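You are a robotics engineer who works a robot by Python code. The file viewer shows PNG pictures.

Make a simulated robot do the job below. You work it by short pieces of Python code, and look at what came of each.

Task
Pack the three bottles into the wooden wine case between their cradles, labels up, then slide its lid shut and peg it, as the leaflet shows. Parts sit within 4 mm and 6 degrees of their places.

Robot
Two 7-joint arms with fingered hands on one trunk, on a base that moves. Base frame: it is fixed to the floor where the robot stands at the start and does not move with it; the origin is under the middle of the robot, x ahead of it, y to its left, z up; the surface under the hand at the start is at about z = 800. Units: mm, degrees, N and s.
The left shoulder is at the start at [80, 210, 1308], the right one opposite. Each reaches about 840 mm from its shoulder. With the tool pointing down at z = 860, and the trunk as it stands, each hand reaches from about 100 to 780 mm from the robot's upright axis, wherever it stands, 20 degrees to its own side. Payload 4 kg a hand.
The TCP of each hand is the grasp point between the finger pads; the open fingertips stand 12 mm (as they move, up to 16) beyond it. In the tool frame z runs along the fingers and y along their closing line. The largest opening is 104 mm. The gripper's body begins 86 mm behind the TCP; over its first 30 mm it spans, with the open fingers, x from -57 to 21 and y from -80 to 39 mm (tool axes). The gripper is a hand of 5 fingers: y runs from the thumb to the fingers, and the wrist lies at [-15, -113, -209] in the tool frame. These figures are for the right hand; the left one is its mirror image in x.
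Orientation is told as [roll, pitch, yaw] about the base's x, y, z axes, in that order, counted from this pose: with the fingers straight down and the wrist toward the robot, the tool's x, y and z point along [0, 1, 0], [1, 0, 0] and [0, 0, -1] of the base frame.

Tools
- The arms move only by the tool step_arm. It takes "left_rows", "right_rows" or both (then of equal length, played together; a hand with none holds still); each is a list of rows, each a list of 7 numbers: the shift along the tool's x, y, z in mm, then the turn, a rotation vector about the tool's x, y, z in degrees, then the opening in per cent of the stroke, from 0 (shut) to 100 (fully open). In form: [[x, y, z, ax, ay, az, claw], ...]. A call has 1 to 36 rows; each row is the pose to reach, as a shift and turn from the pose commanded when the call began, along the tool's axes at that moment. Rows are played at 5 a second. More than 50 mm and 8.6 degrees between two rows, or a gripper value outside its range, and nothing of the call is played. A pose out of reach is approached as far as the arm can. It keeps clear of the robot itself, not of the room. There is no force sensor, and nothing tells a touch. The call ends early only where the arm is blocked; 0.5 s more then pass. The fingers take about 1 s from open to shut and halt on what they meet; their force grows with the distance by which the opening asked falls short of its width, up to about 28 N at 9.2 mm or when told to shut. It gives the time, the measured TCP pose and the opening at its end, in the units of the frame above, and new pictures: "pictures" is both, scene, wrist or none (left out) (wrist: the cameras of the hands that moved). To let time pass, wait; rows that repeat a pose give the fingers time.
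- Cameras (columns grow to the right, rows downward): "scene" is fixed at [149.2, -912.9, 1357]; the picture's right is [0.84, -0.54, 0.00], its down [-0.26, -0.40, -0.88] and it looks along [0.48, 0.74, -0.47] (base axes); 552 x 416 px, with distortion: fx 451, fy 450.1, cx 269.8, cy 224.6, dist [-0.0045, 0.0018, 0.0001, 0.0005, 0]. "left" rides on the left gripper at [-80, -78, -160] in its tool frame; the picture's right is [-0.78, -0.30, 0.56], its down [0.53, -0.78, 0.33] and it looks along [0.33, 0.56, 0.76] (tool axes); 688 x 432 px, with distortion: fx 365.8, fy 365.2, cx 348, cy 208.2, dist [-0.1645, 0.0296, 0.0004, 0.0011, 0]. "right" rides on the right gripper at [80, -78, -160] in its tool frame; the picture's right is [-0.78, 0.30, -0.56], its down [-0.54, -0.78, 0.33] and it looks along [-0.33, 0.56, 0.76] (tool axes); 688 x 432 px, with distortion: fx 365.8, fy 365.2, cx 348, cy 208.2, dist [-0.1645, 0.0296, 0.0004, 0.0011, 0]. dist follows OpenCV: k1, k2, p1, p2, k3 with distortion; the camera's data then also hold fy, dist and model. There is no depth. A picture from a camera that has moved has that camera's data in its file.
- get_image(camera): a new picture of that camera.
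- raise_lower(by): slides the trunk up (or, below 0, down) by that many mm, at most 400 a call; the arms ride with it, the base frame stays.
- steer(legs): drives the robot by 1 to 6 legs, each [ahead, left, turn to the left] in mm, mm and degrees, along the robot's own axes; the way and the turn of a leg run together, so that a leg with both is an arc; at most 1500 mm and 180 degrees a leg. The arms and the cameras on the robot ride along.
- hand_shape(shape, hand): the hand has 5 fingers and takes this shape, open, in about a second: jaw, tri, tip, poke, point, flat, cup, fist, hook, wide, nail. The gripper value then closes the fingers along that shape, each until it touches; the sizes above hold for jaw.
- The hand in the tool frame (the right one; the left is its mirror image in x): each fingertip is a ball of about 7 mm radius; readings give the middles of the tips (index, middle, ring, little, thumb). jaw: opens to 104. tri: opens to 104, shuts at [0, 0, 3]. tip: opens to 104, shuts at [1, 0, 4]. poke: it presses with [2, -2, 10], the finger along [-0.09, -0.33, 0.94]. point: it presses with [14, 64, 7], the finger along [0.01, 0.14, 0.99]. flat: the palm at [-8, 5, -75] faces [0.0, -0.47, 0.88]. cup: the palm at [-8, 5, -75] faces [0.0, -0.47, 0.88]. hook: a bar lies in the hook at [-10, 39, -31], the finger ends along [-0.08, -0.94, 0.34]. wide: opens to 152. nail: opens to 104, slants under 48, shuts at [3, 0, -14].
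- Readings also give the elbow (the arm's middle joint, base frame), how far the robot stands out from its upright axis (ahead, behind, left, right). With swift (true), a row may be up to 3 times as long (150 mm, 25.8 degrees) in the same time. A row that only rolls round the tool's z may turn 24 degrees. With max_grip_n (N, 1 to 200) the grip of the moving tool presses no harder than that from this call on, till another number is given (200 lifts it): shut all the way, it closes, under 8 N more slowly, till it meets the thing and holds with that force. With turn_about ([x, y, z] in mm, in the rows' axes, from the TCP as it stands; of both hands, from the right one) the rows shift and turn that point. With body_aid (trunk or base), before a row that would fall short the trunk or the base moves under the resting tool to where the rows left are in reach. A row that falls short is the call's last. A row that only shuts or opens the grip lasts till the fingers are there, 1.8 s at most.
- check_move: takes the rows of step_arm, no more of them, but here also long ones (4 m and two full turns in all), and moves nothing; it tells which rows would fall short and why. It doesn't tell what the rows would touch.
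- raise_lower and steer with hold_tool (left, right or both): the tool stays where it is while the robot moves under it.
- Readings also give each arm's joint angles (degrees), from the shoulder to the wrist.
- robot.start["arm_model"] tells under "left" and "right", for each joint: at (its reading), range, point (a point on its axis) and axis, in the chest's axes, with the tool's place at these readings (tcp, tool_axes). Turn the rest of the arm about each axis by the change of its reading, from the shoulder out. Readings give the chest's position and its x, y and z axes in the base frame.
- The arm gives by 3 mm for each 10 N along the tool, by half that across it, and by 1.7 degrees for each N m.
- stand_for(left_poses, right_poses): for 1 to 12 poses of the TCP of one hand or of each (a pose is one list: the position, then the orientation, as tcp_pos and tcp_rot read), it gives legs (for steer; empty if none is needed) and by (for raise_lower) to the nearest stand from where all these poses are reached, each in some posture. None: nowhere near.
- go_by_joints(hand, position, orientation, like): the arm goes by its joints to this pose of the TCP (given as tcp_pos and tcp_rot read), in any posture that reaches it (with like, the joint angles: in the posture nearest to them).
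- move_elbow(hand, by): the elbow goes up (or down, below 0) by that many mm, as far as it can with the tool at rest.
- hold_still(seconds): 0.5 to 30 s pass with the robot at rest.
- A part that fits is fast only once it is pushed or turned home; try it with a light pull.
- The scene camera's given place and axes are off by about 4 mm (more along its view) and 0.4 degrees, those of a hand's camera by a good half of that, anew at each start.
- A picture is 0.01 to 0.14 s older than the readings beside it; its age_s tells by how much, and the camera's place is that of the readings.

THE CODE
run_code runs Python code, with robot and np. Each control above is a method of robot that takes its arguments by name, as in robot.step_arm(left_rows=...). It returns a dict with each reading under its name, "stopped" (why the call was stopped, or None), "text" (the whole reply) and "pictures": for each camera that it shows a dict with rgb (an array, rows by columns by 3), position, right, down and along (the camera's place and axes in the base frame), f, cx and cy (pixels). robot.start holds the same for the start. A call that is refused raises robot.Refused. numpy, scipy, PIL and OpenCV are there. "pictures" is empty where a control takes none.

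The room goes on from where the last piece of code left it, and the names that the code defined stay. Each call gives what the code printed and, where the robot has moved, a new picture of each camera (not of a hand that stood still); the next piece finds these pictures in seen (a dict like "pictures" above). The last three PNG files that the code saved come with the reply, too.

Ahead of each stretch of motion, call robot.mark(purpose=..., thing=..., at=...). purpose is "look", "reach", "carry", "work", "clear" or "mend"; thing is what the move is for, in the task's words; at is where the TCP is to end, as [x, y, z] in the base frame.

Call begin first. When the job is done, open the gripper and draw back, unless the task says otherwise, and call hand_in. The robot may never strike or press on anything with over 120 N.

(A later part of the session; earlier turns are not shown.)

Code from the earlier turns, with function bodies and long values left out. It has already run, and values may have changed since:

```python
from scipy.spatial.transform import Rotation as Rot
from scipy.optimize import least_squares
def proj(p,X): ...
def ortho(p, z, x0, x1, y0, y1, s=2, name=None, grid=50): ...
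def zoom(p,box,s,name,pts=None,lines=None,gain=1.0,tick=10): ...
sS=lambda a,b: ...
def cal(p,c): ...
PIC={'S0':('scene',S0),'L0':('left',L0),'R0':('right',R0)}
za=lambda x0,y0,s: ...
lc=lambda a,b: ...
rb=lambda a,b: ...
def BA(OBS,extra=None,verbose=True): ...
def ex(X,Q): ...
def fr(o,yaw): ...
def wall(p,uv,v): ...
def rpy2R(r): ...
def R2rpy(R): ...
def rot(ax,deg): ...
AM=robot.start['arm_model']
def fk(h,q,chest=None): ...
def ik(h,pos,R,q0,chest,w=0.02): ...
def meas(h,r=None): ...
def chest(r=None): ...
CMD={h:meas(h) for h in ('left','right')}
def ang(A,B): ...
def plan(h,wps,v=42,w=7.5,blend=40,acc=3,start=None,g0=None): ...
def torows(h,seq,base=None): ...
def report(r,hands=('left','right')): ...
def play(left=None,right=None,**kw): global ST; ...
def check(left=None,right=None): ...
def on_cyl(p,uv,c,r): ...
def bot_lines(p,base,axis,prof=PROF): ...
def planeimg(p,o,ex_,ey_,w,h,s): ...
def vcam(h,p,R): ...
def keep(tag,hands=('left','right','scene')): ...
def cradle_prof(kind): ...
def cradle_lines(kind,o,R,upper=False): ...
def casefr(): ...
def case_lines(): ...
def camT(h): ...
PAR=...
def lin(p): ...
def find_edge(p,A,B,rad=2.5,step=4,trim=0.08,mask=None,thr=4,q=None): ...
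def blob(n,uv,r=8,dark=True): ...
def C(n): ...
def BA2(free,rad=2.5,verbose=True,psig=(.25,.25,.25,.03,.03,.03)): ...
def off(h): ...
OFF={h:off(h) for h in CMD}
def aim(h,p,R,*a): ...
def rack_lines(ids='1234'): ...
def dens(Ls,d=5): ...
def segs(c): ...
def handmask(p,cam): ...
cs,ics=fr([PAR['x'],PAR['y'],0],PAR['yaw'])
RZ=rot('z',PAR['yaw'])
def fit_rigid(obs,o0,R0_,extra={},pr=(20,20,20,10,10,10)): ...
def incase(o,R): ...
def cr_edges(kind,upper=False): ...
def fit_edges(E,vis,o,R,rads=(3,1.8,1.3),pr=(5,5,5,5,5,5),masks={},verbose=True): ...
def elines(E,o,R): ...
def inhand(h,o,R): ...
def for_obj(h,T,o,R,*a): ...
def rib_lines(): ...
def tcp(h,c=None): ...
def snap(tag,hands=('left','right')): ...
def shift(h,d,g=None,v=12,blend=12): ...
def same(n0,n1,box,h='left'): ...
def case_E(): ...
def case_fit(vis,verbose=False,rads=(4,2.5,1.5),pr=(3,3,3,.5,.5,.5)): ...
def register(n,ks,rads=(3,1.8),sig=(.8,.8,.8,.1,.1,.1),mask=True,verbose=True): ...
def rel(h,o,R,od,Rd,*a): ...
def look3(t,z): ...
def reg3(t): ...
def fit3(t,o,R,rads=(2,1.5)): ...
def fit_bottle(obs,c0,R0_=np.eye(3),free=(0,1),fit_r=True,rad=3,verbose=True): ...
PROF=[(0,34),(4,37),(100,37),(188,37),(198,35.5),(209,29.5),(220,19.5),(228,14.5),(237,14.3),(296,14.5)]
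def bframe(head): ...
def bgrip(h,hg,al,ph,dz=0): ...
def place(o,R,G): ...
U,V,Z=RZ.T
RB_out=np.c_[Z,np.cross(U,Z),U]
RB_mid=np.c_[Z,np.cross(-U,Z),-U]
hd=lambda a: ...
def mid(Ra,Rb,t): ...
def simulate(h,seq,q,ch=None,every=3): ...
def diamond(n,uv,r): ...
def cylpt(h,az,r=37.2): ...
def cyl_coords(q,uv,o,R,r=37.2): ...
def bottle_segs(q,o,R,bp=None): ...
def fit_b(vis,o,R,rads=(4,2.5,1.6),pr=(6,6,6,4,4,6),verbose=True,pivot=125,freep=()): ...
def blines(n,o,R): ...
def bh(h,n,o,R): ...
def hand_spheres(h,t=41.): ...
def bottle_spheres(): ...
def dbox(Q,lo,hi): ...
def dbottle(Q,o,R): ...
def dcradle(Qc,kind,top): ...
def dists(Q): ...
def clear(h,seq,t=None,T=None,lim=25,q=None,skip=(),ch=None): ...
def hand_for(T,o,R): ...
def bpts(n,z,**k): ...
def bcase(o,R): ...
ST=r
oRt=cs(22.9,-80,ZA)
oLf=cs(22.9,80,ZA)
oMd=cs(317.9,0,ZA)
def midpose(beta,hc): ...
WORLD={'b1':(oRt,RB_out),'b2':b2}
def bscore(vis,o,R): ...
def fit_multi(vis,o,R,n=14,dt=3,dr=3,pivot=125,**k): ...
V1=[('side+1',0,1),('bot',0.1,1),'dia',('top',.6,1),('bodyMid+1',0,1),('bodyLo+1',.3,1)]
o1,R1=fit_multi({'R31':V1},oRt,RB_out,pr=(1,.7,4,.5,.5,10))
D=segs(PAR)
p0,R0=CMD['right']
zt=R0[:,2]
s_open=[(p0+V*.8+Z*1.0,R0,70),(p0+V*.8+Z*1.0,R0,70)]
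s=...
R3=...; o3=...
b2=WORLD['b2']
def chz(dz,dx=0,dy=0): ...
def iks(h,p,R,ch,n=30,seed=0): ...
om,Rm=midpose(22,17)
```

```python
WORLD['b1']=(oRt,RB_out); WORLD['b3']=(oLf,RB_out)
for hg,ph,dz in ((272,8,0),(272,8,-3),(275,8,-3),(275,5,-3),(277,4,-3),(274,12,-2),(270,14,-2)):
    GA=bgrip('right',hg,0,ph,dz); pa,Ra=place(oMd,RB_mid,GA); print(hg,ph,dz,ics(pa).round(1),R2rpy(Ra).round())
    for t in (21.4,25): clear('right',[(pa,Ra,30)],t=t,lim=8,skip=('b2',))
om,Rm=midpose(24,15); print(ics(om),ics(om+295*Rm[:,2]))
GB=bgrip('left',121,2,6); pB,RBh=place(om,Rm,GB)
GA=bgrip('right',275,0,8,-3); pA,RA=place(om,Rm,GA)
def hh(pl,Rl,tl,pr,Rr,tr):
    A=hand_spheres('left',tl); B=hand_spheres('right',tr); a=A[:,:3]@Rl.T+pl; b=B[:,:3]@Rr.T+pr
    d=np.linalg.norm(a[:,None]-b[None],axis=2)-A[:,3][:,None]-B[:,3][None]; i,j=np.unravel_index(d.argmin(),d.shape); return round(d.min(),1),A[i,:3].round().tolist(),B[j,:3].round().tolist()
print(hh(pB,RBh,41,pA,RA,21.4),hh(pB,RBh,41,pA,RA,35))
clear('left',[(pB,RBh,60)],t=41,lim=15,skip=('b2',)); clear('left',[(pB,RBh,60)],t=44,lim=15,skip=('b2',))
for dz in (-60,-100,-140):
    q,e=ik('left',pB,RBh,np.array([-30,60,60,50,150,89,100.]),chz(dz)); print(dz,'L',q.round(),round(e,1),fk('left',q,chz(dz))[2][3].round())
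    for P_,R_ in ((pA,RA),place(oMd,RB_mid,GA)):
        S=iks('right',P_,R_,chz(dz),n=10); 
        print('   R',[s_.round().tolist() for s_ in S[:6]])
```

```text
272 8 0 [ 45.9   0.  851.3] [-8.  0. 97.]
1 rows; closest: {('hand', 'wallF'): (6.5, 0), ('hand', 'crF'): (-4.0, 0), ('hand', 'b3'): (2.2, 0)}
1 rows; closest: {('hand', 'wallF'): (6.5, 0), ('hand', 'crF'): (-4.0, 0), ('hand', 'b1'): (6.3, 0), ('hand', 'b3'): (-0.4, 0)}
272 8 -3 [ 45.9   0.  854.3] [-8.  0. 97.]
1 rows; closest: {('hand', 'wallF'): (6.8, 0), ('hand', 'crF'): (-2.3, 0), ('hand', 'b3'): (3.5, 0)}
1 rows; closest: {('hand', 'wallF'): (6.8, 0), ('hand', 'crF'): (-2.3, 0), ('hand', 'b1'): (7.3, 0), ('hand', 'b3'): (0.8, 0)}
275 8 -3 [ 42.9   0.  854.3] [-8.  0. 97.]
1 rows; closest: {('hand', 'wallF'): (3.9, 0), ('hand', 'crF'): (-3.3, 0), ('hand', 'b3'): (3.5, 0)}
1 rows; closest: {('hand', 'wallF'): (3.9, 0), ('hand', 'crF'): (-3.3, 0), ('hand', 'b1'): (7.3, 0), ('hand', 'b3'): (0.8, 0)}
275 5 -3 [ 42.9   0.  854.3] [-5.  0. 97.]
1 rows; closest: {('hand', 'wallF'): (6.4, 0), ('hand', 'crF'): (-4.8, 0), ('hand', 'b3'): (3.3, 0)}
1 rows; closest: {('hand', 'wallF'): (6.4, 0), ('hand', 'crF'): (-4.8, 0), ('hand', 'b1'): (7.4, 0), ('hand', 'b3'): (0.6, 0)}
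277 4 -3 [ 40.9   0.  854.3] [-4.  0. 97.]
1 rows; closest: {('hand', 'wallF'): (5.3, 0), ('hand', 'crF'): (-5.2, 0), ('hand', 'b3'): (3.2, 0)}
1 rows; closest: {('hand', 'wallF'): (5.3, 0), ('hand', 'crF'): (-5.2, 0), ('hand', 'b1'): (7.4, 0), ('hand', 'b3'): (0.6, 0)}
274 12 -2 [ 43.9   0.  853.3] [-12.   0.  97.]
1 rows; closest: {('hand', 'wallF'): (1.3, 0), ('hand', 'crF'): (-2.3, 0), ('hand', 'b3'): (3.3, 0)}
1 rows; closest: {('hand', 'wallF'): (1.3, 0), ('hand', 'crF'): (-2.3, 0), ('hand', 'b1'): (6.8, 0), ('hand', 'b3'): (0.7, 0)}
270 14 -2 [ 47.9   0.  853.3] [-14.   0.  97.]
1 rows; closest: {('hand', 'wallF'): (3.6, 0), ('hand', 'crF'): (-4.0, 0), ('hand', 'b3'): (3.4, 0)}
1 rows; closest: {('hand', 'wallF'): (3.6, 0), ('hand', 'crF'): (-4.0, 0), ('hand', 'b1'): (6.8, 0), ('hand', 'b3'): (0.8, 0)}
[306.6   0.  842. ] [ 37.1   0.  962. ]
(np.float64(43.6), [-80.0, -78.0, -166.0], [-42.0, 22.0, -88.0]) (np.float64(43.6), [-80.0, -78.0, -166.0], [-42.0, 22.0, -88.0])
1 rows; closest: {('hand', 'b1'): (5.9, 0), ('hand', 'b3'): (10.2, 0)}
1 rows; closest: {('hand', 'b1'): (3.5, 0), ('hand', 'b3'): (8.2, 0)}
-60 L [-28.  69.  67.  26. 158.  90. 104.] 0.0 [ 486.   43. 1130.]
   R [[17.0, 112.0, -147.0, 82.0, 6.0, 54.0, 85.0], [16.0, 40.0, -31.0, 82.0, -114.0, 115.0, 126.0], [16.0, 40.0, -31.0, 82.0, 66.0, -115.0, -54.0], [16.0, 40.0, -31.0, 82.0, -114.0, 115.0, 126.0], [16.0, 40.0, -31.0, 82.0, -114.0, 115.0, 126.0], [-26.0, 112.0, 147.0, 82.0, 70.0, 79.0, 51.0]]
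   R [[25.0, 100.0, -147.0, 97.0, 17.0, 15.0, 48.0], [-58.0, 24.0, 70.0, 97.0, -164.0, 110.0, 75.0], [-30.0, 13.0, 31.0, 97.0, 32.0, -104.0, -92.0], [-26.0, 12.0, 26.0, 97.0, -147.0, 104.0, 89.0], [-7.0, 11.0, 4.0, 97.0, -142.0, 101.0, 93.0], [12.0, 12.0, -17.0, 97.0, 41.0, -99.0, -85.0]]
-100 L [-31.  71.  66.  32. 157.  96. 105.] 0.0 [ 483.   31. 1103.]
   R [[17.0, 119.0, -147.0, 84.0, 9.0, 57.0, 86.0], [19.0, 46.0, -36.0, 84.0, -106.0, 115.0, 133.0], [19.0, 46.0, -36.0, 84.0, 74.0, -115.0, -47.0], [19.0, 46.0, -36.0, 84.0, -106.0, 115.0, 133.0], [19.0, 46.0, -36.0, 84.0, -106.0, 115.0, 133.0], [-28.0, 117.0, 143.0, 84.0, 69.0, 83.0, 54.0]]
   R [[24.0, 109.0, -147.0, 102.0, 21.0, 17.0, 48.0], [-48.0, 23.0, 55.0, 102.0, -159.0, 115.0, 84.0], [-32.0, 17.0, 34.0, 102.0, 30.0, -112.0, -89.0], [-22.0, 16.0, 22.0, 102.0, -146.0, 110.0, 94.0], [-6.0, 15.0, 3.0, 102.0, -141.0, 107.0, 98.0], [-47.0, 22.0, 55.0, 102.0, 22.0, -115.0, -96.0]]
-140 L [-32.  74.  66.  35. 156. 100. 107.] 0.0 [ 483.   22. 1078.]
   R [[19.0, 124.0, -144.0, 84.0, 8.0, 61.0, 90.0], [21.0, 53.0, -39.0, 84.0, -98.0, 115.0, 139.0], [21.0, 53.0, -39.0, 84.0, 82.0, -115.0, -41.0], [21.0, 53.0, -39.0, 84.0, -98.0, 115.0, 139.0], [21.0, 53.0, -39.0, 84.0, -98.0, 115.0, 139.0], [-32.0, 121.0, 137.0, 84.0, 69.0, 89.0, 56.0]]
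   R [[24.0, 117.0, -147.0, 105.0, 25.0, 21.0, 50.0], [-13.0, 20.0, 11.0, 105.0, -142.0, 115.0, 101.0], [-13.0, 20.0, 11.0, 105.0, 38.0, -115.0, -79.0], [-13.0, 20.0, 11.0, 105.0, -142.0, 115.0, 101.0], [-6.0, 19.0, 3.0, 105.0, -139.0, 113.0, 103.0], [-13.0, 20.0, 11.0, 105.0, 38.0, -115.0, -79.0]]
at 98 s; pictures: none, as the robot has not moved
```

```python
def ik3(h,p,R,q0,ch,q3):
    rg=np.array(AM[h]['range']); q0=np.array(q0,float)
    def full(x): return np.r_[x[:2],q3,x[2:]]
    def res(x):
        pp,Rt,_=fk(h,full(x),ch); return np.concatenate([pp-p,np.degrees(Rot.from_matrix(Rt@R.T).as_rotvec())*3])
    s=least_squares(res,np.delete(q0,2)); return full(s.x),np.linalg.norm(s.fun)
for beta,hc in ((23,16),):
  om,Rm=midpose(beta,hc)
  GB=bgrip('left',121,2,6); pB,RBh=place(om,Rm,GB)
  GA=bgrip('right',273,0,9,-3); pA,RA=place(om,Rm,GA)
  for dz,dx,dy in ((0,0,0),(-30,0,0),(-60,0,0),(0,30,0),(0,30,-40)):
    ch=chz(dz,dx,dy); print('dz',dz,dx,dy)
    for q3 in (0,40):
        q,e=ik3('left',pB,RBh,[-10,55,q3,35,160,89,100.],ch,q3); print('  L',q.round(),round(e,1),fk('left',q,ch)[2][3].round())
    for q3 in (0,-20,-40,-60):
        q,e=ik3('right',pA,RA,[10,35,q3,82,60,-115,-54.],ch,q3); print('  R',q.round(),round(e,1),fk('right',q,ch)[2][3].round())
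```

```text
dz 0 0 0
  L [-16.  62.   0.  12. 220.  77. 109.] 0.0 [ 497.  119. 1150.]
  L [-20.  64.  40.  12. 182.  79. 105.] 0.0 [ 492.   87. 1160.]
  R [  -4.   30.    0.   78.   42. -117.  -72.] 0.0 [ 381. -220. 1037.]
  R [   9.   31.  -20.   78.   52. -112.  -67.] 0.0 [ 385. -259. 1041.]
  R [  21.   35.  -40.   78.   63. -106.  -62.] 0.0 [ 393. -301. 1053.]
  R [ 32.  43. -60.  78.  76. -97. -59.] 0.0 [ 407. -347. 1080.]
dz -30 0 0
  L [-16.  60.   0.  22. 219.  83. 114.] 0.0 [ 492.  121. 1111.]
  L [-23.  63.  40.  22. 183.  86. 107.] 0.0 [ 484.   75. 1126.]
  R [  -4.   32.    0.   81.   44. -121.  -68.] 0.0 [ 392. -219. 1013.]
  R [   9.   34.  -20.   81.   55. -116.  -62.] 0.0 [ 397. -261. 1017.]
  R [  22.   38.  -40.   81.   66. -108.  -58.] 0.0 [ 404. -305. 1031.]
  R [ 32.  46. -60.  81.  79. -98. -55.] 0.0 [ 417. -355. 1062.]
dz -60 0 0
  L [-16.  60.   0.  28. 219.  88. 117.] 0.0 [ 491.  121. 1080.]
  L [-25.  63.  40.  28. 183.  91. 109.] 0.0 [ 481.   67. 1097.]
  R [  -4.   35.    0.   83.   46. -125.  -64.] 0.0 [ 405. -219.  991.]
  R [   9.   36.  -20.   83.   58. -118.  -58.] 0.0 [ 410. -263.  995.]
  R [  22.   41.  -40.   83.   70. -110.  -53.] 0.0 [ 417. -311. 1011.]
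  R [ 32.  50. -60.  83.  83. -99. -51.] 0.0 [ 429. -363. 1046.]
dz 0 30 0
  L [-17.  51.   0.  32. 219.  84. 115.] 0.0 [ 493.  125. 1104.]
  L [-28.  54.  40.  32. 186.  87. 106.] 0.0 [ 482.   68. 1121.]
  R [  -5.   25.    0.   86.   42. -119.  -70.] 0.0 [ 386. -222. 1026.]
  R [  10.   26.  -20.   86.   51. -114.  -65.] 0.0 [ 390. -256. 1029.]
  R [  24.   29.  -40.   86.   61. -108.  -61.] 0.0 [ 397. -296. 1039.]
  R [ 35.  37. -60.  86.  72. -99. -57.] 0.0 [ 410. -343. 1061.]
dz 0 30 -40
  L [-13.  48.   0.  37. 218.  88. 113.] 0.0 [ 486.  104. 1093.]
  L [-25.  52.  40.  37. 187.  92. 103.] 0.0 [ 480.   41. 1110.]
  R [ -11.   26.    0.   85.   42. -115.  -65.] 0.0 [ 389. -250. 1028.]
  R [   4.   27.  -20.   85.   51. -110.  -61.] 0.0 [ 397. -285. 1031.]
  R [  17.   30.  -40.   85.   61. -104.  -56.] 0.0 [ 408. -324. 1041.]
  R [ 28.  38. -60.  85.  72. -95. -52.] 0.0 [ 426. -369. 1065.]
at 98 s; pictures: none, as the robot has not moved
```

```python
for dz in (0,-30):
  ch=chz(dz)
  for hg,al,ph in ((121,2,6),(121,0,6)):
    GB=bgrip('left',hg,al,ph); pg,Rg=place(*b2,GB); print('dz',dz,hg,al,ph)
    for q3 in (-40,-20,0,20,40):
        q,e=ik3('left',pg,Rg,[-19,7,q3,76,-88,-64,-178.],ch,q3); q2,e2=ik3('left',pg-Rg[:,2]*50+Z*60,Rg,q,ch,q3); q4,e2=ik3('left',pg+Z*120,Rg,q,ch,q3)
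        print('  L',q.round(),round(e,1),fk('left',q,ch)[2][3].round(),'pre',q2.round(),'lift',q4.round())
```

```text
dz 0 121 2 6
  L [  13.   11.  -40.   62.  -84.  -70. -165.] 0.0 [ 288.  212. 1010.] pre [  18.   -2.  -40.   85.  -88.  -68. -179.] lift [  16.    9.  -40.   87.  -77.  -71. -190.]
  L [  -2.    9.  -20.   62.  -89.  -67. -165.] 0.0 [ 281.  196. 1008.] pre [  -3.   -1.  -20.   85.  -88.  -69. -179.] lift [  -1.    8.  -20.   87.  -80.  -68. -190.]
  L [ -18.    9.    0.   62.  -94.  -65. -165.] 0.0 [ 276.  182. 1008.] pre [ -23.   -1.    0.   85.  -87.  -69. -179.] lift [ -18.    8.    0.   87.  -83.  -65. -191.]
  L [ -34.    9.   20.   62.  -98.  -62. -165.] 0.0 [ 272.  168. 1008.] pre [ -44.   -1.   20.   85.  -87.  -70. -179.] lift [ -36.    8.   20.   87.  -85.  -63. -191.]
  L [ -50.   11.   40.   62. -103.  -59. -164.] 0.0 [ 268.  150. 1010.] pre [ -64.   -2.   40.   85.  -86.  -70. -179.] lift [ -53.    9.   40.   87.  -88.  -60. -191.]
dz 0 121 0 6
  L [  11.   12.  -40.   61.  -82.  -73. -165.] 0.0 [ 297.  212. 1011.] pre [  15.    0.  -40.   84.  -87.  -73. -179.] lift [  15.   11.  -40.   86.  -77.  -74. -189.]
  L [  -4.   11.  -20.   61.  -88.  -70. -165.] 0.0 [ 289.  194. 1009.] pre [  -4.    0.  -20.   84.  -87.  -72. -179.] lift [  -2.    9.  -20.   86.  -80.  -71. -190.]
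  L [ -19.   10.    0.   61.  -93.  -67. -165.] 0.0 [ 283.  179. 1009.] pre [ -24.    0.    0.   84.  -87.  -72. -179.] lift [ -19.    9.    0.   86.  -83.  -68. -190.]
  L [ -35.   11.   20.   61.  -98.  -64. -165.] 0.0 [ 278.  163. 1009.] pre [ -44.    0.   20.   84.  -87.  -72. -179.] lift [ -36.    9.   20.   86.  -86.  -65. -191.]
  L [ -49.   12.   40.   61. -104.  -61. -164.] 0.0 [ 273.  144. 1011.] pre [ -64.    0.   40.   84.  -87.  -72. -179.] lift [ -53.   11.   40.   86.  -89.  -62. -191.]
dz -30 121 2 6
  L [  15.    9.  -40.   70.  -84.  -69. -172.] 0.0 [281. 211. 979.] pre [  18.   -2.  -40.   91.  -86.  -69. -185.] lift [  16.   11.  -40.   92.  -75.  -72. -196.]
  L [  -2.    8.  -20.   70.  -87.  -67. -172.] 0.0 [274. 196. 978.] pre [  -3.   -1.  -20.   91.  -85.  -69. -185.] lift [  -1.    9.  -20.   92.  -78.  -69. -196.]
  L [ -18.    8.    0.   70.  -91.  -64. -172.] 0.0 [270. 184. 977.] pre [ -23.   -1.    0.   91.  -85.  -70. -185.] lift [ -18.    9.    0.   92.  -80.  -66. -197.]
  L [ -35.    8.   20.   70.  -94.  -62. -172.] 0.0 [266. 171. 978.] pre [ -44.   -1.   20.   91.  -85.  -70. -185.] lift [ -36.    9.   20.   92.  -83.  -63. -197.]
  L [ -51.    9.   40.   70.  -98.  -59. -171.] 0.0 [262. 155. 979.] pre [ -64.   -2.   40.   91.  -84.  -71. -185.] lift [ -53.   11.   40.   92.  -86.  -60. -198.]
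dz -30 121 0 6
  L [  13.   11.  -40.   68.  -82.  -73. -171.] 0.0 [290. 212. 980.] pre [  15.    1.  -40.   89.  -85.  -73. -185.] lift [  15.   12.  -40.   90.  -74.  -76. -195.]
  L [  -3.    9.  -20.   68.  -86.  -70. -172.] 0.0 [282. 195. 978.] pre [  -4.    0.  -20.   89.  -85.  -73. -185.] lift [  -2.   10.  -20.   90.  -78.  -72. -196.]
  L [ -19.    9.    0.   68.  -90.  -67. -172.] 0.0 [276. 181. 978.] pre [ -24.    0.    0.   89.  -85.  -73. -185.] lift [ -19.   10.    0.   90.  -81.  -69. -196.]
  L [ -35.    9.   20.   68.  -94.  -64. -172.] 0.0 [272. 167. 978.] pre [ -44.    0.   20.   89.  -85.  -73. -185.] lift [ -36.   10.   20.   90.  -84.  -66. -197.]
  L [ -51.   11.   40.   68.  -99.  -61. -171.] 0.0 [267. 149. 980.] pre [ -64.    1.   40.   89.  -85.  -72. -185.] lift [ -53.   12.   40.   90.  -87.  -62. -197.]
at 98 s; pictures: none, as the robot has not moved
```

```python
def jpath(h,qs,ch,gs,v=42,w=7.5,k=40):
    """joint-space way, rounded, sampled into rows by pose distance"""
    Q=np.vstack([np.linspace(a,b,100,endpoint=False) for a,b in zip(qs[:-1],qs[1:])]+[qs[-1]]); G=np.interp(np.arange(len(Q))/100,np.arange(len(gs)),gs)
    if k>1:
        A=np.c_[Q,G]; A=np.vstack([np.repeat(A[:1],k,0),A,np.repeat(A[-1:],k,0)]); A=np.stack([np.convolve(A[:,j],np.ones(k)/k,'valid') for j in range(8)],1); Q,G=A[:,:7],A[:,7]
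    P=[fk(h,q,ch)[:2] for q in Q]
    d=np.r_[0,np.cumsum([max(np.linalg.norm(b[0]-a[0])/v,ang(a[1],b[1])/w) for a,b in zip(P[:-1],P[1:])])]
    n=int(np.ceil(d[-1]))+1; m=d[-1]/(n-1); t=np.r_[m*.45,m*.45+np.linspace(0,d[-1]-m*.9,n-1)[1:],d[-1]]
    out=[];qq=[]
    for x in t:
        q=np.array([np.interp(x,d,Q[:,j]) for j in range(7)]); p,R=fk(h,q,ch)[:2]; out.append((p,R,float(np.interp(x,d,G)))); qq.append(q)
    return out,qq
def fixends(seq,start,end,s0,e0):
    """blend the model's offsets so that the way begins at start and ends at end"""
    n=len(seq); out=[]
    r0=Rot.from_matrix(start[1]@s0[1].T).as_rotvec(); r1=Rot.from_matrix(end[1]@e0[1].T).as_rotvec()
    for i,(p,R,g) in enumerate(seq):
        a=(i+1)/n; out.append((p+(1-a)*(start[0]-s0[0])+a*(end[0]-e0[0]),Rot.from_rotvec((1-a)*r0+a*r1).as_matrix()@R,g))
    return out
ch=chz(0); GB=bgrip('left',121,2,6); pg,Rg=place(*b2,GB); TB=( -GB[1].T@GB[0],GB[1].T)
qg,e=ik3('left',pg,Rg,[-19,7,0,76,-88,-64,-178.],ch,0)
om,Rm=midpose(23,16); pB,RBh=place(om,Rm,GB)
qm,e=ik3('left',pB+Z*130-U*30,RBh,[-16,60,0,22,39,-83,-66.],ch,0); print(qm.round(),e)
ql,e=ik3('left',pg+Z*22,Rg,qg,ch,0); print(ql.round())
s,qq=jpath('left',[ql,qm],ch,[0,0],k=1)
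for (p,R,g),q in list(zip(s,qq))[::2]:
    o_=p+R@TB[0]; print(p.round(),R2rpy(R).round(),'base',o_.round(),'top',(o_+295*(R@TB[1])[:,2]).round(),q.round())
```

```text
[ -17.   56.    0.   48.   39. -100.  -51.] 2.7315424673679002e-12
[ -18.    8.    0.   68.  -92.  -64. -170.]
[742. 236. 944.] [-85.   3. 100.] base [744. 230. 824.] top [ 738.  245. 1118.] [ -18.    9.    0.   68.  -90.  -65. -168.]
[746. 244. 936.] [-87.  17. 105.] base [760. 211. 821.] top [ 725.  290. 1102.] [ -18.   12.    0.   66.  -81.  -67. -161.]
[748. 247. 926.] [-87.  31. 111.] base [777. 192. 822.] top [ 707.  326. 1075.] [ -18.   15.    0.   65.  -72.  -70. -153.]
[750. 245. 913.] [-85.  44. 120.] base [793. 174. 826.] top [ 687.  348. 1039.] [ -18.   18.    0.   64.  -63.  -72. -144.]
[750. 238. 900.] [-79.  56. 132.] base [808. 156. 833.] top [665. 355. 997.] [ -18.   22.    0.   62.  -54.  -75. -136.]
[748. 224. 888.] [-62.  66. 155.] base [822. 140. 842.] top [642. 344. 954.] [ -18.   25.    0.   61.  -45.  -77. -128.]
[746. 202. 877.] [ -31.   69. -167.] base [834. 123. 851.] top [620. 316. 915.] [ -18.   29.    0.   60.  -36.  -80. -119.]
[743. 173. 870.] [  -4.   64. -133.] base [843. 106. 861.] top [599. 270. 884.] [ -18.   32.    0.   58.  -26.  -82. -110.]
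[738. 137. 870.] [   7.   54. -114.] base [848.  86. 871.] top [581. 211. 868.] [ -18.   36.    0.   57.  -16.  -85. -101.]
[732.  94. 878.] [   9.   42. -103.] base [849.  62. 883.] top [565. 141. 871.] [-18.  40.   0.  55.  -5. -88. -91.]
[724.  47. 897.] [  6.  30. -96.] base [845.  34. 897.] top [551.  66. 896.] [-18.  44.   0.  53.   6. -91. -81.]
[714.  -2. 929.] [ -0.  19. -91.] base [834.   0. 917.] top [541.  -6. 946.] [-17.  48.   0.  52.  18. -94. -71.]
[700. -51. 976.] [ -9.   8. -86.] base [816. -38. 945.] top [ 533.  -68. 1020.] [-17.  53.   0.  50.  30. -98. -60.]
[ 687.  -82. 1019.] [-17.   2. -83.] base [798. -67. 972.] top [ 529. -103. 1087.] [ -17.   56.    0.   48.   39. -100.  -51.]
at 98 s; pictures: none, as the robot has not moved
```

```python
ch=chest(); qL=np.array(ST['left_joint angles']); qR=np.array(ST['right_joint angles'])
ax=Rg[:,2]
for back,up,roll in ((70,25,8),(70,40,10),(90,50,14),(60,30,6)):
    Rp=rot(ax,-roll)@Rg; pp=pg-ax*back+Z*up
    q,e=ik3('left',pp,Rp,qg,ch,-5); print(back,up,roll,q.round(),R2rpy(Rp).round()); clear('left',[(pp,Rp,100)],q=q,lim=40)
Rp=rot(ax,-10)@Rg; pp=pg-ax*70+Z*40; qp,e=ik3('left',pp,Rp,qg,ch,-5)
s,qq=jpath('left',[qL,qp],ch,[100,100],k=1)
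for (p,R,g),q in list(zip(s,qq))[::3]: print(p.round(),R2rpy(R).round(),q.round(),fk('left',q,ch)[2][5].round())
clear('left',s,q=qL,lim=60)
```

```text
70 25 8 [ -20.   -4.   -5.   84.  -83.  -70. -170.] [-84.   8. 100.]
1 rows; closest: {}
70 40 10 [ -20.   -4.   -5.   88.  -81.  -71. -173.] [-84.  10. 100.]
1 rows; closest: {}
90 50 14 [ -22.   -7.   -5.   94.  -78.  -73. -174.] [-84.  14. 100.]
1 rows; closest: {}
60 30 6 [ -19.   -2.   -5.   83.  -85.  -70. -172.] [-84.   6. 100.]
1 rows; closest: {('hand', 'wallL'): (39.4, 0), ('hand', 'b2'): (37.0, 0)}
[ 597.  214. 1198.] [-72.  -3.  81.] [ -5.  -7. -18. 143. -55. -75. 110.] [ 378.  132. 1243.]
[ 604.  213. 1168.] [-56. -19.  74.] [ -6.  -6. -17. 139. -57. -74.  91.] [ 391.  126. 1231.]
[ 607.  216. 1139.] [-36. -31.  62.] [ -7.  -6. -16. 135. -59. -74.  72.] [ 403.  120. 1217.]
[ 607.  223. 1114.] [-10. -38.  43.] [ -8.  -6. -16. 132. -60. -74.  53.] [ 415.  114. 1204.]
[ 605.  233. 1093.] [ 18. -37.  22.] [ -9.  -6. -15. 128. -62. -74.  35.] [ 426.  109. 1189.]
[ 603.  245. 1078.] [ 41. -28.   5.] [-10.  -6. -14. 125. -64. -73.  16.] [ 436.  104. 1174.]
[ 601.  256. 1069.] [ 59. -14.  -6.] [-11.  -6. -13. 121. -65. -73.  -3.] [ 445.   99. 1158.]
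[ 601.  265. 1064.] [ 74.   3. -12.] [-12.  -5. -12. 117. -67. -73. -21.] [ 453.   95. 1142.]
[ 605.  270. 1062.] [ 87.  20. -14.] [-13.  -5. -11. 114. -69. -73. -40.] [ 460.   91. 1125.]
[ 611.  271. 1060.] [102.  38. -11.] [-14.  -5. -10. 110. -71. -72. -59.] [ 467.   88. 1108.]
[ 621.  269. 1058.] [123.  54.   0.] [-15.  -5.  -9. 106. -72. -72. -77.] [ 472.   85. 1090.]
[ 632.  262. 1052.] [163.  65.  30.] [-16.  -5.  -9. 103. -74. -72. -96.] [ 476.   83. 1073.]
[ 645.  253. 1041.] [-147.   62.   71.] [ -17.   -5.   -8.   99.  -76.  -71. -115.] [ 480.   81. 1055.]
[ 656.  242. 1024.] [-117.   48.   92.] [ -18.   -4.   -7.   96.  -77.  -71. -133.] [ 483.   79. 1037.]
[ 666.  232. 1002.] [-99.  31.  99.] [ -19.   -4.   -6.   92.  -79.  -71. -152.] [ 484.   78. 1019.]
[671. 224. 975.] [-86.  13. 100.] [ -20.   -4.   -5.   89.  -81.  -71. -170.] [ 485.   78. 1001.]
47 rows; closest: {('hand', 'b2'): (19.9, 33), ('hand', 'wallL'): (55.7, 46), ('arm', 'wallL'): (56.5, 46)}
at 98 s; pictures: none, as the robot has not moved
```

```python
pW=cs(170,-205,1060); RW=rpy2R([0,-8,25])
qW,e=ik('right',pW,RW,np.array([0,30,0,90,0,-105,-10.]),ch); print(qW.round(),e)
sR=plan('right',[(CMD['right'][0]+np.array([10,-60,50]),mid(CMD['right'][1],RW,.25) if 'mid' in globals() else None,70),(pW,RW,50)])
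simulate('right',sR,qR,every=4); clear('right',sR,q=qR,lim=60)
def vcam(h,p,R):
    t,Rc_=camT(h); base=dict(PIC['R34' if h=='right' else 'L27'][1]); M=Rc_@R.T
    base.update(position=p+R@t,right=M[0],down=M[1],along=M[2]); return base
vc=vcam('right',pW-Z*50,RW)
print(proj(vc,np.array([cs(277.8,0,815),cs(325,0,911),om,om+295*Rm[:,2],om+160*Rm[:,2],cs(66,0,853)])).round())
Rp=rot(ax,-10)@Rg; pp=pg-ax*70+Z*25; qp,e=ik3('left',pp,Rp,qg,ch,-5); print(qp.round())
s,qq=jpath('left',[qL,qp],ch,[100,100],k=1,w=8.0)
s=fixends(s,CMD['left'],aim('left',pp,Rp),fk('left',qL,ch)[:2],(pp,Rp))
n=len(s); sL=[(p-np.array([28.,0,0])*np.sin(np.pi*((i+1)/n)**1.6),R,g) for i,(p,R,g) in enumerate(s)]
clear('left',sL,q=qL,lim=60)
print(min(hh(*sL[i][:2],60,*sR[min(i,len(sR)-1)][:2],45)[0] for i in range(len(sL))))
check(left=sL,right=sR)
```

```text
[ 12.  34.  11.  95.  26. -96. -38.] 0.008298240868143543
0 [660. -54. 973.] [ -20.   35.    8.   81.    5. -114.   94.] 0.0 elb [ 397. -175. 1051.] wr [ 654. -129. 1200.]
4 [ 670. -110. 1018.] [   3.   38.  -18.   90.   14. -115.   75.] 0.0 elb [ 418. -244. 1059.] wr [ 637. -164. 1248.]
8 [ 686. -168. 1034.] [  14.   36.  -23.   96.   15. -106.   44.] 0.0 elb [ 406. -278. 1055.] wr [ 619. -214. 1258.]
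12 [ 702. -226. 1047.] [ 26.  35. -24.  99.  23. -96.  11.] 0.0 elb [ 386. -305. 1050.] wr [ 603. -279. 1257.]
16 [ 717. -281. 1059.] [ 36.  35. -22.  96.  38. -88. -24.] 0.0 elb [ 373. -329. 1052.] wr [ 596. -353. 1252.]
17 [ 718. -285. 1060.] [ 36.  35. -22.  95.  39. -88. -26.] 0.0 elb [ 373. -330. 1052.] wr [ 597. -358. 1251.]
18 rows; closest: {}
[[ 156.  130.]
 [ 216.   56.]
 [ 183.  105.]
 [-384.  145.]
 [  59.  121.]
 [ -59.  222.]]
[ -20.   -4.   -5.   85.  -82.  -70. -170.]
44 rows; closest: {('hand', 'b2'): (41.6, 30), ('hand', 'wallL'): (42.9, 43), ('hand', 'c4'): (44.8, 43), ('arm', 'wallL'): (44.6, 43), ('hand', 'wallF'): (53.7, 43), ('arm', 'wallF'): (55.5, 43)}
211.1
44 rows: left hand would fall short: row 20, 21, 22, 23, 24, 25, 26, 27, 28, 29, 30, 31, 32, 33, 34, 35, 36 (row 20: the arm would meet the robot's body; short by 1.0 mm and 154.0 degrees; another posture of the arm reaches the last pose; with body_aid the robot looks for a place from which the rows are in reach)
left fingertips at the last pose, as now bent (base frame): [[665.0, 282.0, 952.0], [664.0, 279.0, 935.0], [659.0, 276.0, 919.0], [641.0, 266.0, 908.0], [684.0, 167.0, 966.0]]
right fingertips at the last pose, as now bent (base frame): [[758.0, -259.0, 1063.0], [765.0, -275.0, 1063.0], [772.0, -290.0, 1067.0], [776.0, -304.0, 1081.0], [675.0, -305.0, 1051.0]]
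at 98 s; pictures: scene
```

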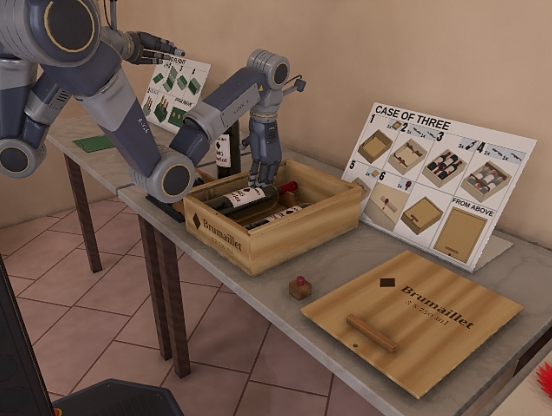

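```python
def chk(left=None,right=None,n=330):
    seqs={h:list(s) for h,s in (('left',left),('right',right)) if s}
    m=max(len(s) for s in seqs.values())
    for h in seqs: seqs[h]+=[seqs[h][-1]]*(m-len(seqs[h]))
    idx=np.unique(np.round(np.linspace(0,m-1,min(m,36))).astype(int))
    r=robot.check_move(**{h+'_rows':torows(h,[s[i] for i in idx]) for h,s in seqs.items()}); t=r['text']; print(m,'rows:',t[:t.find('fingertips')][:n].replace('\n',' ')); return r
for d in ((0,0,0),(0,60,0),(20,80,60),(30,60,120)):
    sL=[(p+np.array(d,float)*np.sin(np.pi*((i+1)/n)),R,g) for i,(p,R,g) in enumerate(s)]
    print(d); chk(left=sL)
GA=bgrip('right',273,0,9,-3); pA,RA=place(om,Rm,GA)
sA=plan('right',[(pA+Z*100-V*60,RA,45),(pA,RA,45),place(oMd,RB_mid,GA)+(45,)],start=(pW,RW))
chk(right=sR+sA)
```

```text
(0, 0, 0)
44 rows: left hand would fall short: row 20, 21, 22, 23, 24, 25, 26, 27, 28, 29, 30, 31, 32, 33, 34, 35, 36 (row 20: the arm would meet the robot's body; short by 1.0 mm and 150.0 degrees; another posture of the arm reaches the last pose; with body_aid the robot looks for a place from which the rows are in reach) left 
(0, 60, 0)
44 rows: left hand would fall short: row 20, 21, 22, 23, 24, 25, 26, 27, 28, 29, 30, 31, 32, 33, 34, 35, 36 (row 20: the arm would meet the robot's body; short by 1.0 mm and 140.0 degrees; another posture of the arm reaches the last pose; with body_aid the robot looks for a place from which the rows are in reach) left 
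(20, 80, 60)
44 rows: left hand would fall short: row 20, 21 (row 20: joint 1, 2, 7 at its end (1 is at the shoulder); short by 3.0 mm and 9.0 degrees; another posture of the arm reaches the last pose; with body_aid the robot looks for a place from which the rows are in reach) left 
(30, 60, 120)
44 rows: every row is in reach left 
36 rows: right hand would fall short: row 35, 36 (row 35: joint 3, 7 at its end (1 is at the shoulder); short by 2.0 mm and 18.0 degrees; another posture of the arm reaches the last pose; with body_aid the robot looks for a place from which the rows are in reach) right
at 98 s; pictures: scene
```

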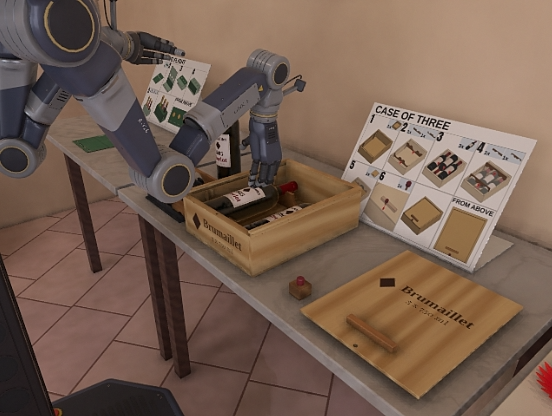

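```python
def torows(h,seq,base=None):
    p0,R0_=base or CMD[h]; out=[]; prev=np.zeros(3)
    for p,R,g in seq:
        v=np.degrees(Rot.from_matrix(R0_.T@R).as_rotvec()); a=np.linalg.norm(v)
        if a>1e-6:
            v2=v*(a-360)/a
            if np.linalg.norm(v2-prev)<np.linalg.norm(v-prev): v=v2
        prev=v; out.append([float(x) for x in np.concatenate([R0_.T@(p-p0),v,[g]])])
    return out
sL=[(p-np.array([28.,0,0])*np.sin(np.pi*((i+1)/n)**1.6),R,g) for i,(p,R,g) in enumerate(s)]
print(np.array(torows('left',sL))[::3,3:6].round())
chk(left=sL); chk(left=sL[:22]); chk(right=sR+sA)
```

```text
[[ -0.   2.   3.]
 [ -2.  18.  21.]
 [ -2.  34.  39.]
 [ -2.  50.  56.]
 [ -2.  66.  74.]
 [ -0.  83.  91.]
 [  2.  99. 108.]
 [  5. 115. 126.]
 [ 10. 132. 143.]
 [ 16. 148. 160.]
 [ 26. 164. 176.]
 [ 40. 178. 193.]
 [ 62. 191. 208.]
 [103. 197. 218.]
 [201. 171. 203.]]
44 rows: every row is in reach left 
22 rows: every row is in reach left 
36 rows: every row is in reach right
at 98 s; pictures: scene
```

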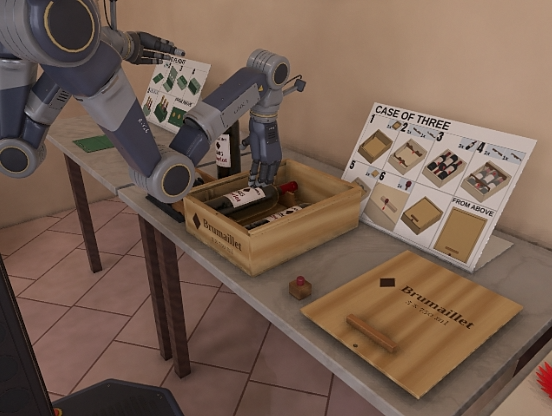

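```python
robot.mark(purpose='reach',thing='middle bottle',at=pg.round(0).tolist())
play(left=sL[:22],right=sR)
if not ST['stopped']: play(left=sL[22:])
snap('35')
o,R=b2
zoom(C('L35'),(0,0,688,432),2,'a.png',gain=1.3,tick=20,lines=blines('L35',o,R))
```

```text
t 103.7 stopped None
left [ 581.3  266.5 1056.4] [ 80.8  11.7 -12.9] w 99.0 err [-2.1 -0.8  2.6] [0.35, 0.01, 0.21] q [-12.  -10.2 -14.  117.6 -71.  -73.  -27.8] elb [183.0, 212.0, 1015.2]
right [ 717.7 -284.9 1061.7] [ 0.  -7.7 24.8] w 52.5 err [-0.7 -0.3  1.7] [-0.13, 0.27, -0.2] q [ 39.6  36.1 -26.5  96.4  40.4 -87.4 -23.6] elb [366.9, -340.5, 1054.5]
t 108.5 stopped None
left [673.  223.8 956.4] [-83.5   9.7 100. ] w 99.0 err [-0.1  0.2  0.9] [0.17, 0.44, -0.13] q [ -15.2   -4.3   -9.3   85.6  -82.2  -69.6 -170.6] elb [211.1, 203.6, 1008.2]
at 109 s; pictures: scene, right, left, a.png
```

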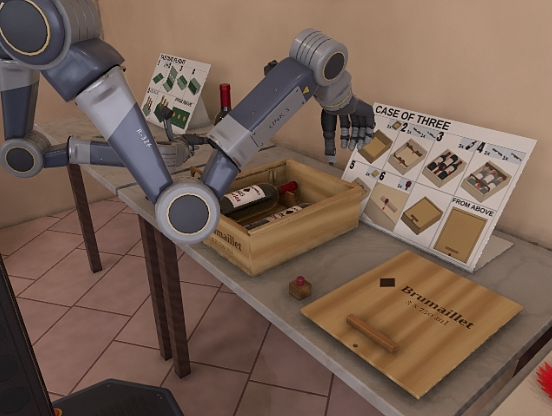

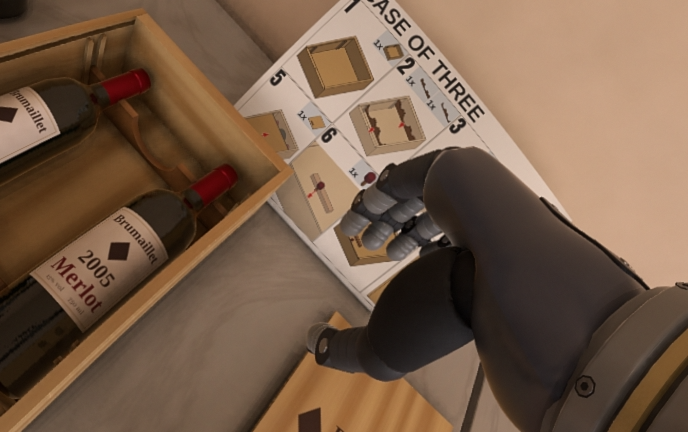

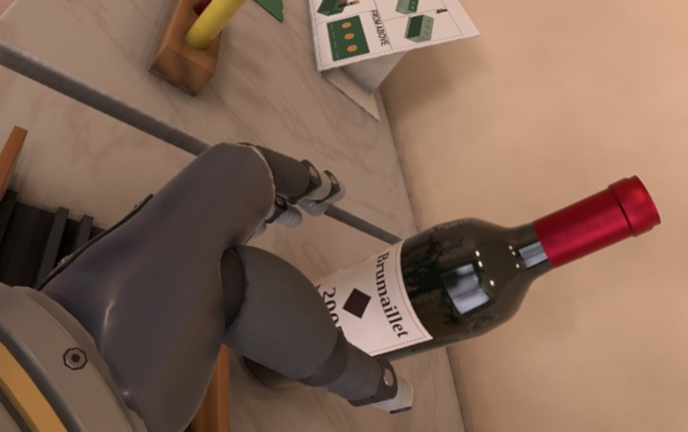

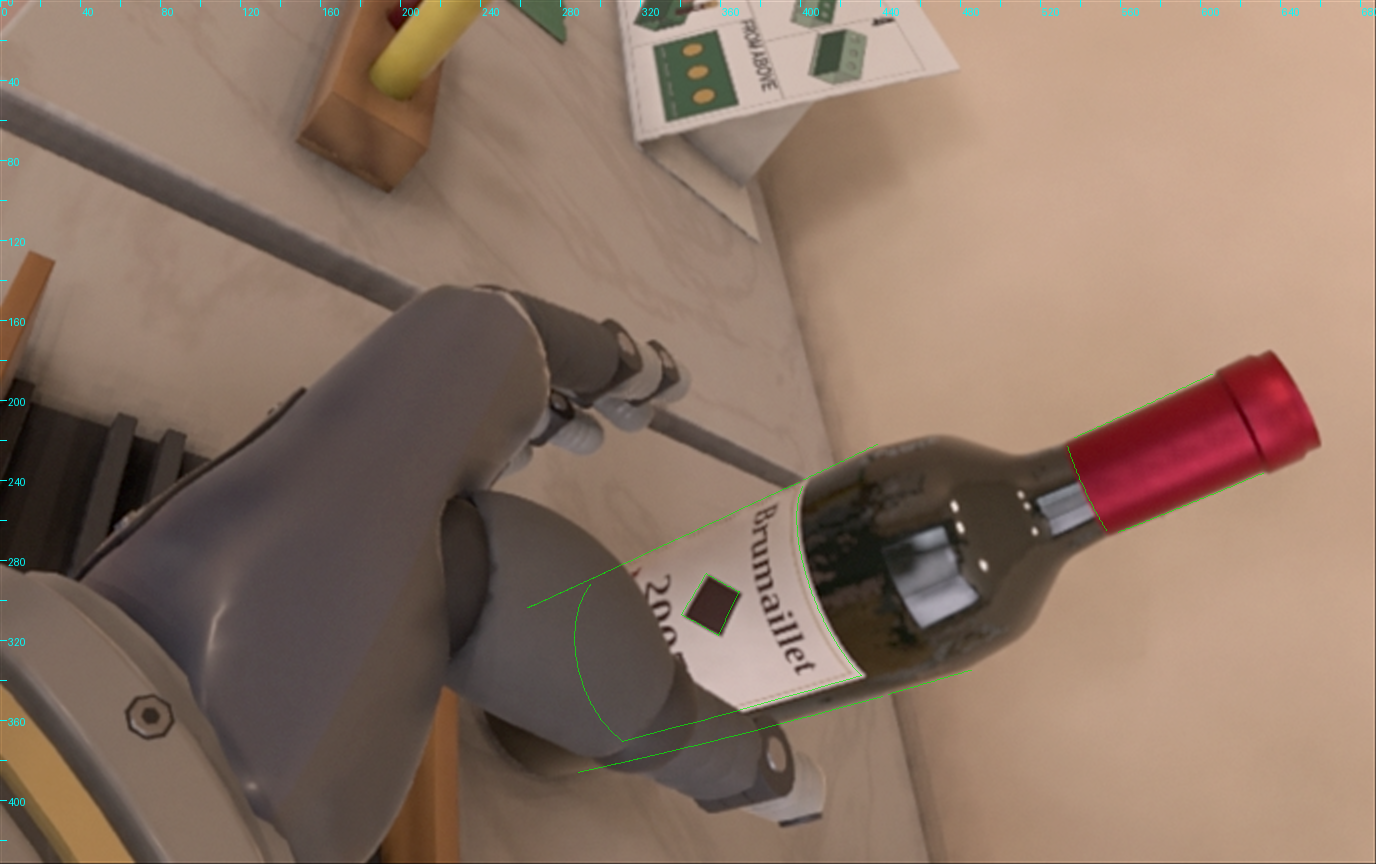

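```python
o,R=fit_b({'L35':[('bodyMid-1',.5,1),'bodyHi-1','bodyHi+1',('bodyMid+1',.6,1),('side+1',.55,1),'top','dia','cap','neck+1','neck-1']},*b2,rads=(3,1.8),pr=(3,3,2,.15,.15,5))
print(o.round(1),R.round(3),np.degrees(np.arctan2(-R[1,0],-R[0,0]))); bh('left','L35',o,R)
b2n=(o,R)
register('R35',[('oR',.45,1),('iR',.45,.95),'oB',('oL',.75,1),('iL',.75,.95),'rbL0','rbL3'],mask=False)
o1,R1=fit_multi({'R35':['side+1','side-1','bot','top','dia','cap','neck+1','neck-1']},oRt,RB_out,pr=(1,.7,4,.5,.5,10),n=6); bcase(o1,R1)
o3,R3=fit_multi({'R35':[('side-1',.6,1),'top','cap','neck+1','neck-1']},oLf,RB_out,pr=(1,.7,4,.3,.3,10),n=6); bcase(o3,R3)
zoom(C('R35'),(0,0,344,432),3,'a.png',gain=1.4,tick=20,lines=blines('R35',o1,R1)+blines('R35',o3,R3)+[np.array(D[k]) for k in ['oL','oR','oB','iL','iR']]+elines(cr_edges('sBs'),cs(PAR['sb'],0,853.3),RZ))
```

```text
sd [0.28, 0.17, 0.11, 0.09, 0.21, 0.32] [('L35', 'bodyMid-1', 7, -0.7), ('L35', 'bodyHi-1', 8, -0.0), ('L35', 'bodyHi+1', 10, 0.9), ('L35', 'bodyMid+1', 12, 0.8), ('L35', 'side+1', 15, -0.9), ('L35', 'top', 22, 0.2), ('L35', 'dia', 19, -0.0), ('L35', 'cap', 10, -0.1), ('L35', 'neck+1', 19, -0.0), ('L35', 'neck-1', 18, 0.1)]
[740.3 233.9 801.4] [[-1.   0.2  0. ]
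 [-0.2 -1.   0. ]
 [ 0.   0.   1. ]] 12.206589287158153
L35 h at tcp 146.4 axis y,z [ 1.  71.5] dir y,z deg [-9.5 -5.2] label deg 2.4
R35 [0.46, 0.02, -0.3, 0.01, -0.02, -0.07] [('oR', 35, 0.1), ('iR', 37, -0.1), ('oB', 52, -0.0), ('oL', 17, 0.0), ('rbL0', 4, 0.0), ('rbL3', 6, -0.1)]
score 117
sd [0.43, 0.15, 0.19, 0.08, 0.17, 0.37] [('R35', 'side+1', 28, -0.2), ('R35', 'side-1', 29, 0.2), ('R35', 'bot', 24, 0.1), ('R35', 'top', 24, 0.1), ('R35', 'dia', 16, 0.2), ('R35', 'cap', 10, -0.1), ('R35', 'neck+1', 4, 0.2), ('R35', 'neck-1', 6, -0.8)]
base [ 22.4 -81.4 853.6] top [317.3 -80.3 849.2] label roll -5.8
score 21
sd [0.74, 0.47, 0.37, 0.14, 0.16, 3.71] [('R35', 'top', 20, -0.0), ('R35', 'cap', 10, -0.0), ('R35', 'neck+1', 5, 0.4), ('R35', 'neck-1', 6, -0.1)]
base [ 23.9  76.9 853.5] top [318.8  82.  848.9] label roll 1.1
at 109 s; pictures: a.png
```

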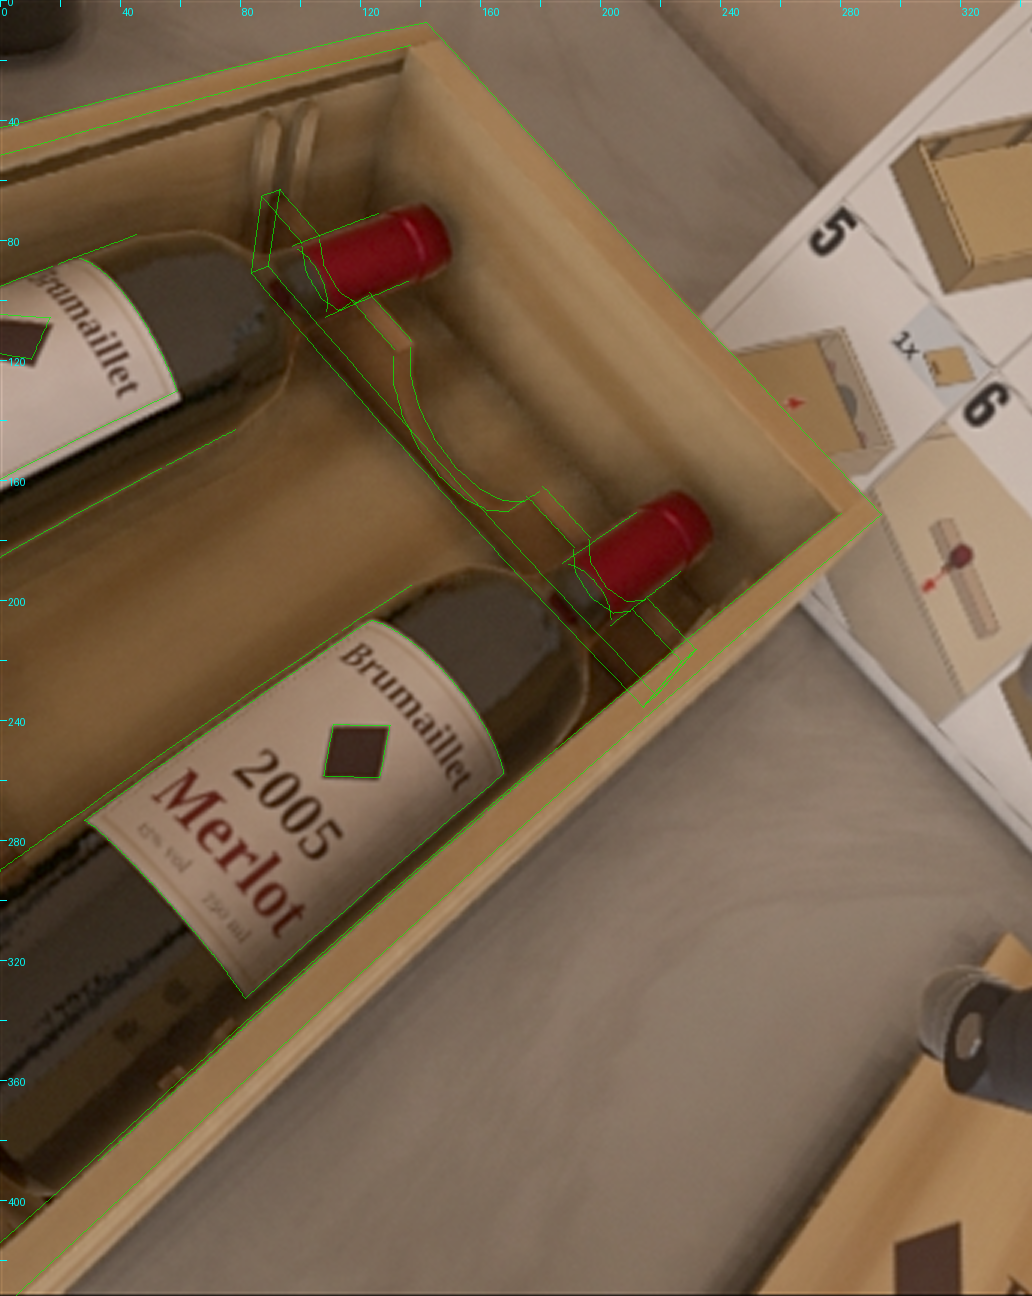

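```python
register('R34',[('oL',.3,1),('oR',0,.4),('iR',0.02,.4),('oB',0.02,.5),('fo',.85,.97),('fi',.82,.97),'rbL0','rbL3'],mask=False)
VV={'R31':V1,'R32':V1,'R34':['dia',('top',0,1),('side+1',.3,1),('bodyMid+1',.3,1),'bodyHi+1'],'R35':['side+1','side-1','bot','top','dia','cap','neck+1','neck-1']}
o1,R1=fit_b(VV,oRt,rot(U,5)@RB_out,rads=(4,2.5,1.8),pr=(2,2,4,1,1,10)); bcase(o1,R1)
o3,R3=fit_b({'R34':[('side+1',0,1),('bot',0.1,1),'dia',('top',0,1),'cap','neck+1','neck-1'],'R35':['top','cap','neck+1','neck-1',('side+1',.6,1),('side-1',.6,1)]},oLf,RB_out,rads=(4,2.5,1.8),pr=(2,2,4,1,1,10)); bcase(o3,R3)
# right-hand grip on the first bottle, fingers in the empty middle place
def Gtest(al,hg=116,ph=0):
    # index toward the base: tool x = -bottle axis
    a=np.radians(al); z=-Z*np.cos(a)-V*np.sin(a); y=V*np.cos(a)-Z*np.sin(a); return oRt+U*hg,np.c_[np.cross(y,z),y,z]
for hg in (100,110,120):
  for al in (40,45):
    p_,R_=Gtest(al,hg); q,e=ik('right',p_,R_,np.array([-10,28,0,66,6,-93,-80.]),chest()); print(hg,al,R2rpy(R_).round(),q.round(),round(e,1)); clear('right',[(p_,R_,70)],t=45,q=q,lim=20,skip=('b1',))
```

```text
R34 [-0.21, 0.43, -0.19, 0.0, -0.04, -0.14] [('oL', 60, 0.2), ('oR', 40, 0.0), ('iR', 36, -0.1), ('oB', 50, -0.1), ('fo', 7, 0.2), ('fi', 7, -0.1), ('rbL0', 6, 0.6), ('rbL3', 8, -0.5)]
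sd [0.08, 0.09, 0.05, 0.07, 0.08, 0.2] [('R31', 'bot', 18, 0.1), ('R31', 'dia', 19, 0.2), ('R31', 'bodyMid+1', 21, -0.1), ('R31', 'bodyLo+1', 9, 0.0), ('R32', 'bot', 16, 0.1), ('R32', 'dia', 21, -0.0), ('R32', 'bodyMid+1', 23, -0.3), ('R32', 'bodyLo+1', 11, 0.3), ('R34', 'dia', 19, 0.2), ('R34', 'top', 22, -0.1), ('R34', 'bodyMid+1', 20, 0.3), ('R34', 'bodyHi+1', 5, 0.0), ('R35', 'side+1', 28, -0.6), ('R35', 'side-1', 29, -0.0), ('R35', 'bot', 24, 0.4), ('R35', 'top', 24, 0.3), ('R35', 'dia', 16, 0.2), ('R35', 'cap', 10, -0.5), ('R35', 'neck+1', 3, 0.0), ('R35', 'neck-1', 5, -0.9)]
base [ 22.6 -80.8 851.6] top [317.6 -80.4 850.7] label roll -5.4
sd [0.14, 0.21, 0.06, 0.1, 0.11, 0.41] [('R34', 'side+1', 29, -0.4), ('R34', 'bot', 20, 0.2), ('R34', 'dia', 18, 0.1), ('R34', 'top', 22, -0.0), ('R34', 'cap', 10, -0.9), ('R34', 'neck+1', 9, 0.1), ('R34', 'neck-1', 11, -0.5), ('R35', 'top', 20, 0.3), ('R35', 'cap', 10, -0.1), ('R35', 'neck+1', 5, 0.8), ('R35', 'neck-1', 6, 0.3), ('R35', 'side+1', 10, -0.7)]
base [ 24.   78.5 851.7] top [319.   81.1 849. ] label roll -2.2
100 40 [-0. 40. 97.] [-12.  30.  -5.  65.  -0. -96. -81.] 0.0
1 rows; closest: {('hand', 'table'): (9.3, 0), ('hand', 'floor'): (3.8, 0), ('hand', 'wallR'): (-0.8, 0)}
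100 45 [-0. 45. 97.] [-14.  31.  -7.  63.  -4. -96. -78.] 0.0
1 rows; closest: {('hand', 'table'): (6.7, 0), ('hand', 'floor'): (1.2, 0), ('hand', 'wallR'): (1.7, 0)}
110 40 [-0. 40. 97.] [-12.  32.  -5.  62.  -0. -95. -81.] 0.0
1 rows; closest: {('hand', 'table'): (9.3, 0), ('hand', 'floor'): (3.8, 0), ('hand', 'wallR'): (-0.8, 0)}
110 45 [-0. 45. 97.] [-14.  33.  -7.  60.  -4. -95. -78.] 0.0
1 rows; closest: {('hand', 'table'): (6.7, 0), ('hand', 'floor'): (1.2, 0), ('hand', 'wallR'): (1.7, 0)}
120 40 [-0. 40. 97.] [-12.  34.  -5.  59.  -0. -94. -81.] 0.0
1 rows; closest: {('hand', 'table'): (9.3, 0), ('hand', 'floor'): (3.8, 0), ('hand', 'wallR'): (-0.8, 0)}
120 45 [-0. 45. 97.] [-14.  35.  -7.  57.  -4. -94. -78.] 0.0
1 rows; closest: {('hand', 'table'): (6.7, 0), ('hand', 'floor'): (1.2, 0), ('hand', 'wallR'): (1.7, 0)}
at 109 s; pictures: none, as the robot has not moved
```

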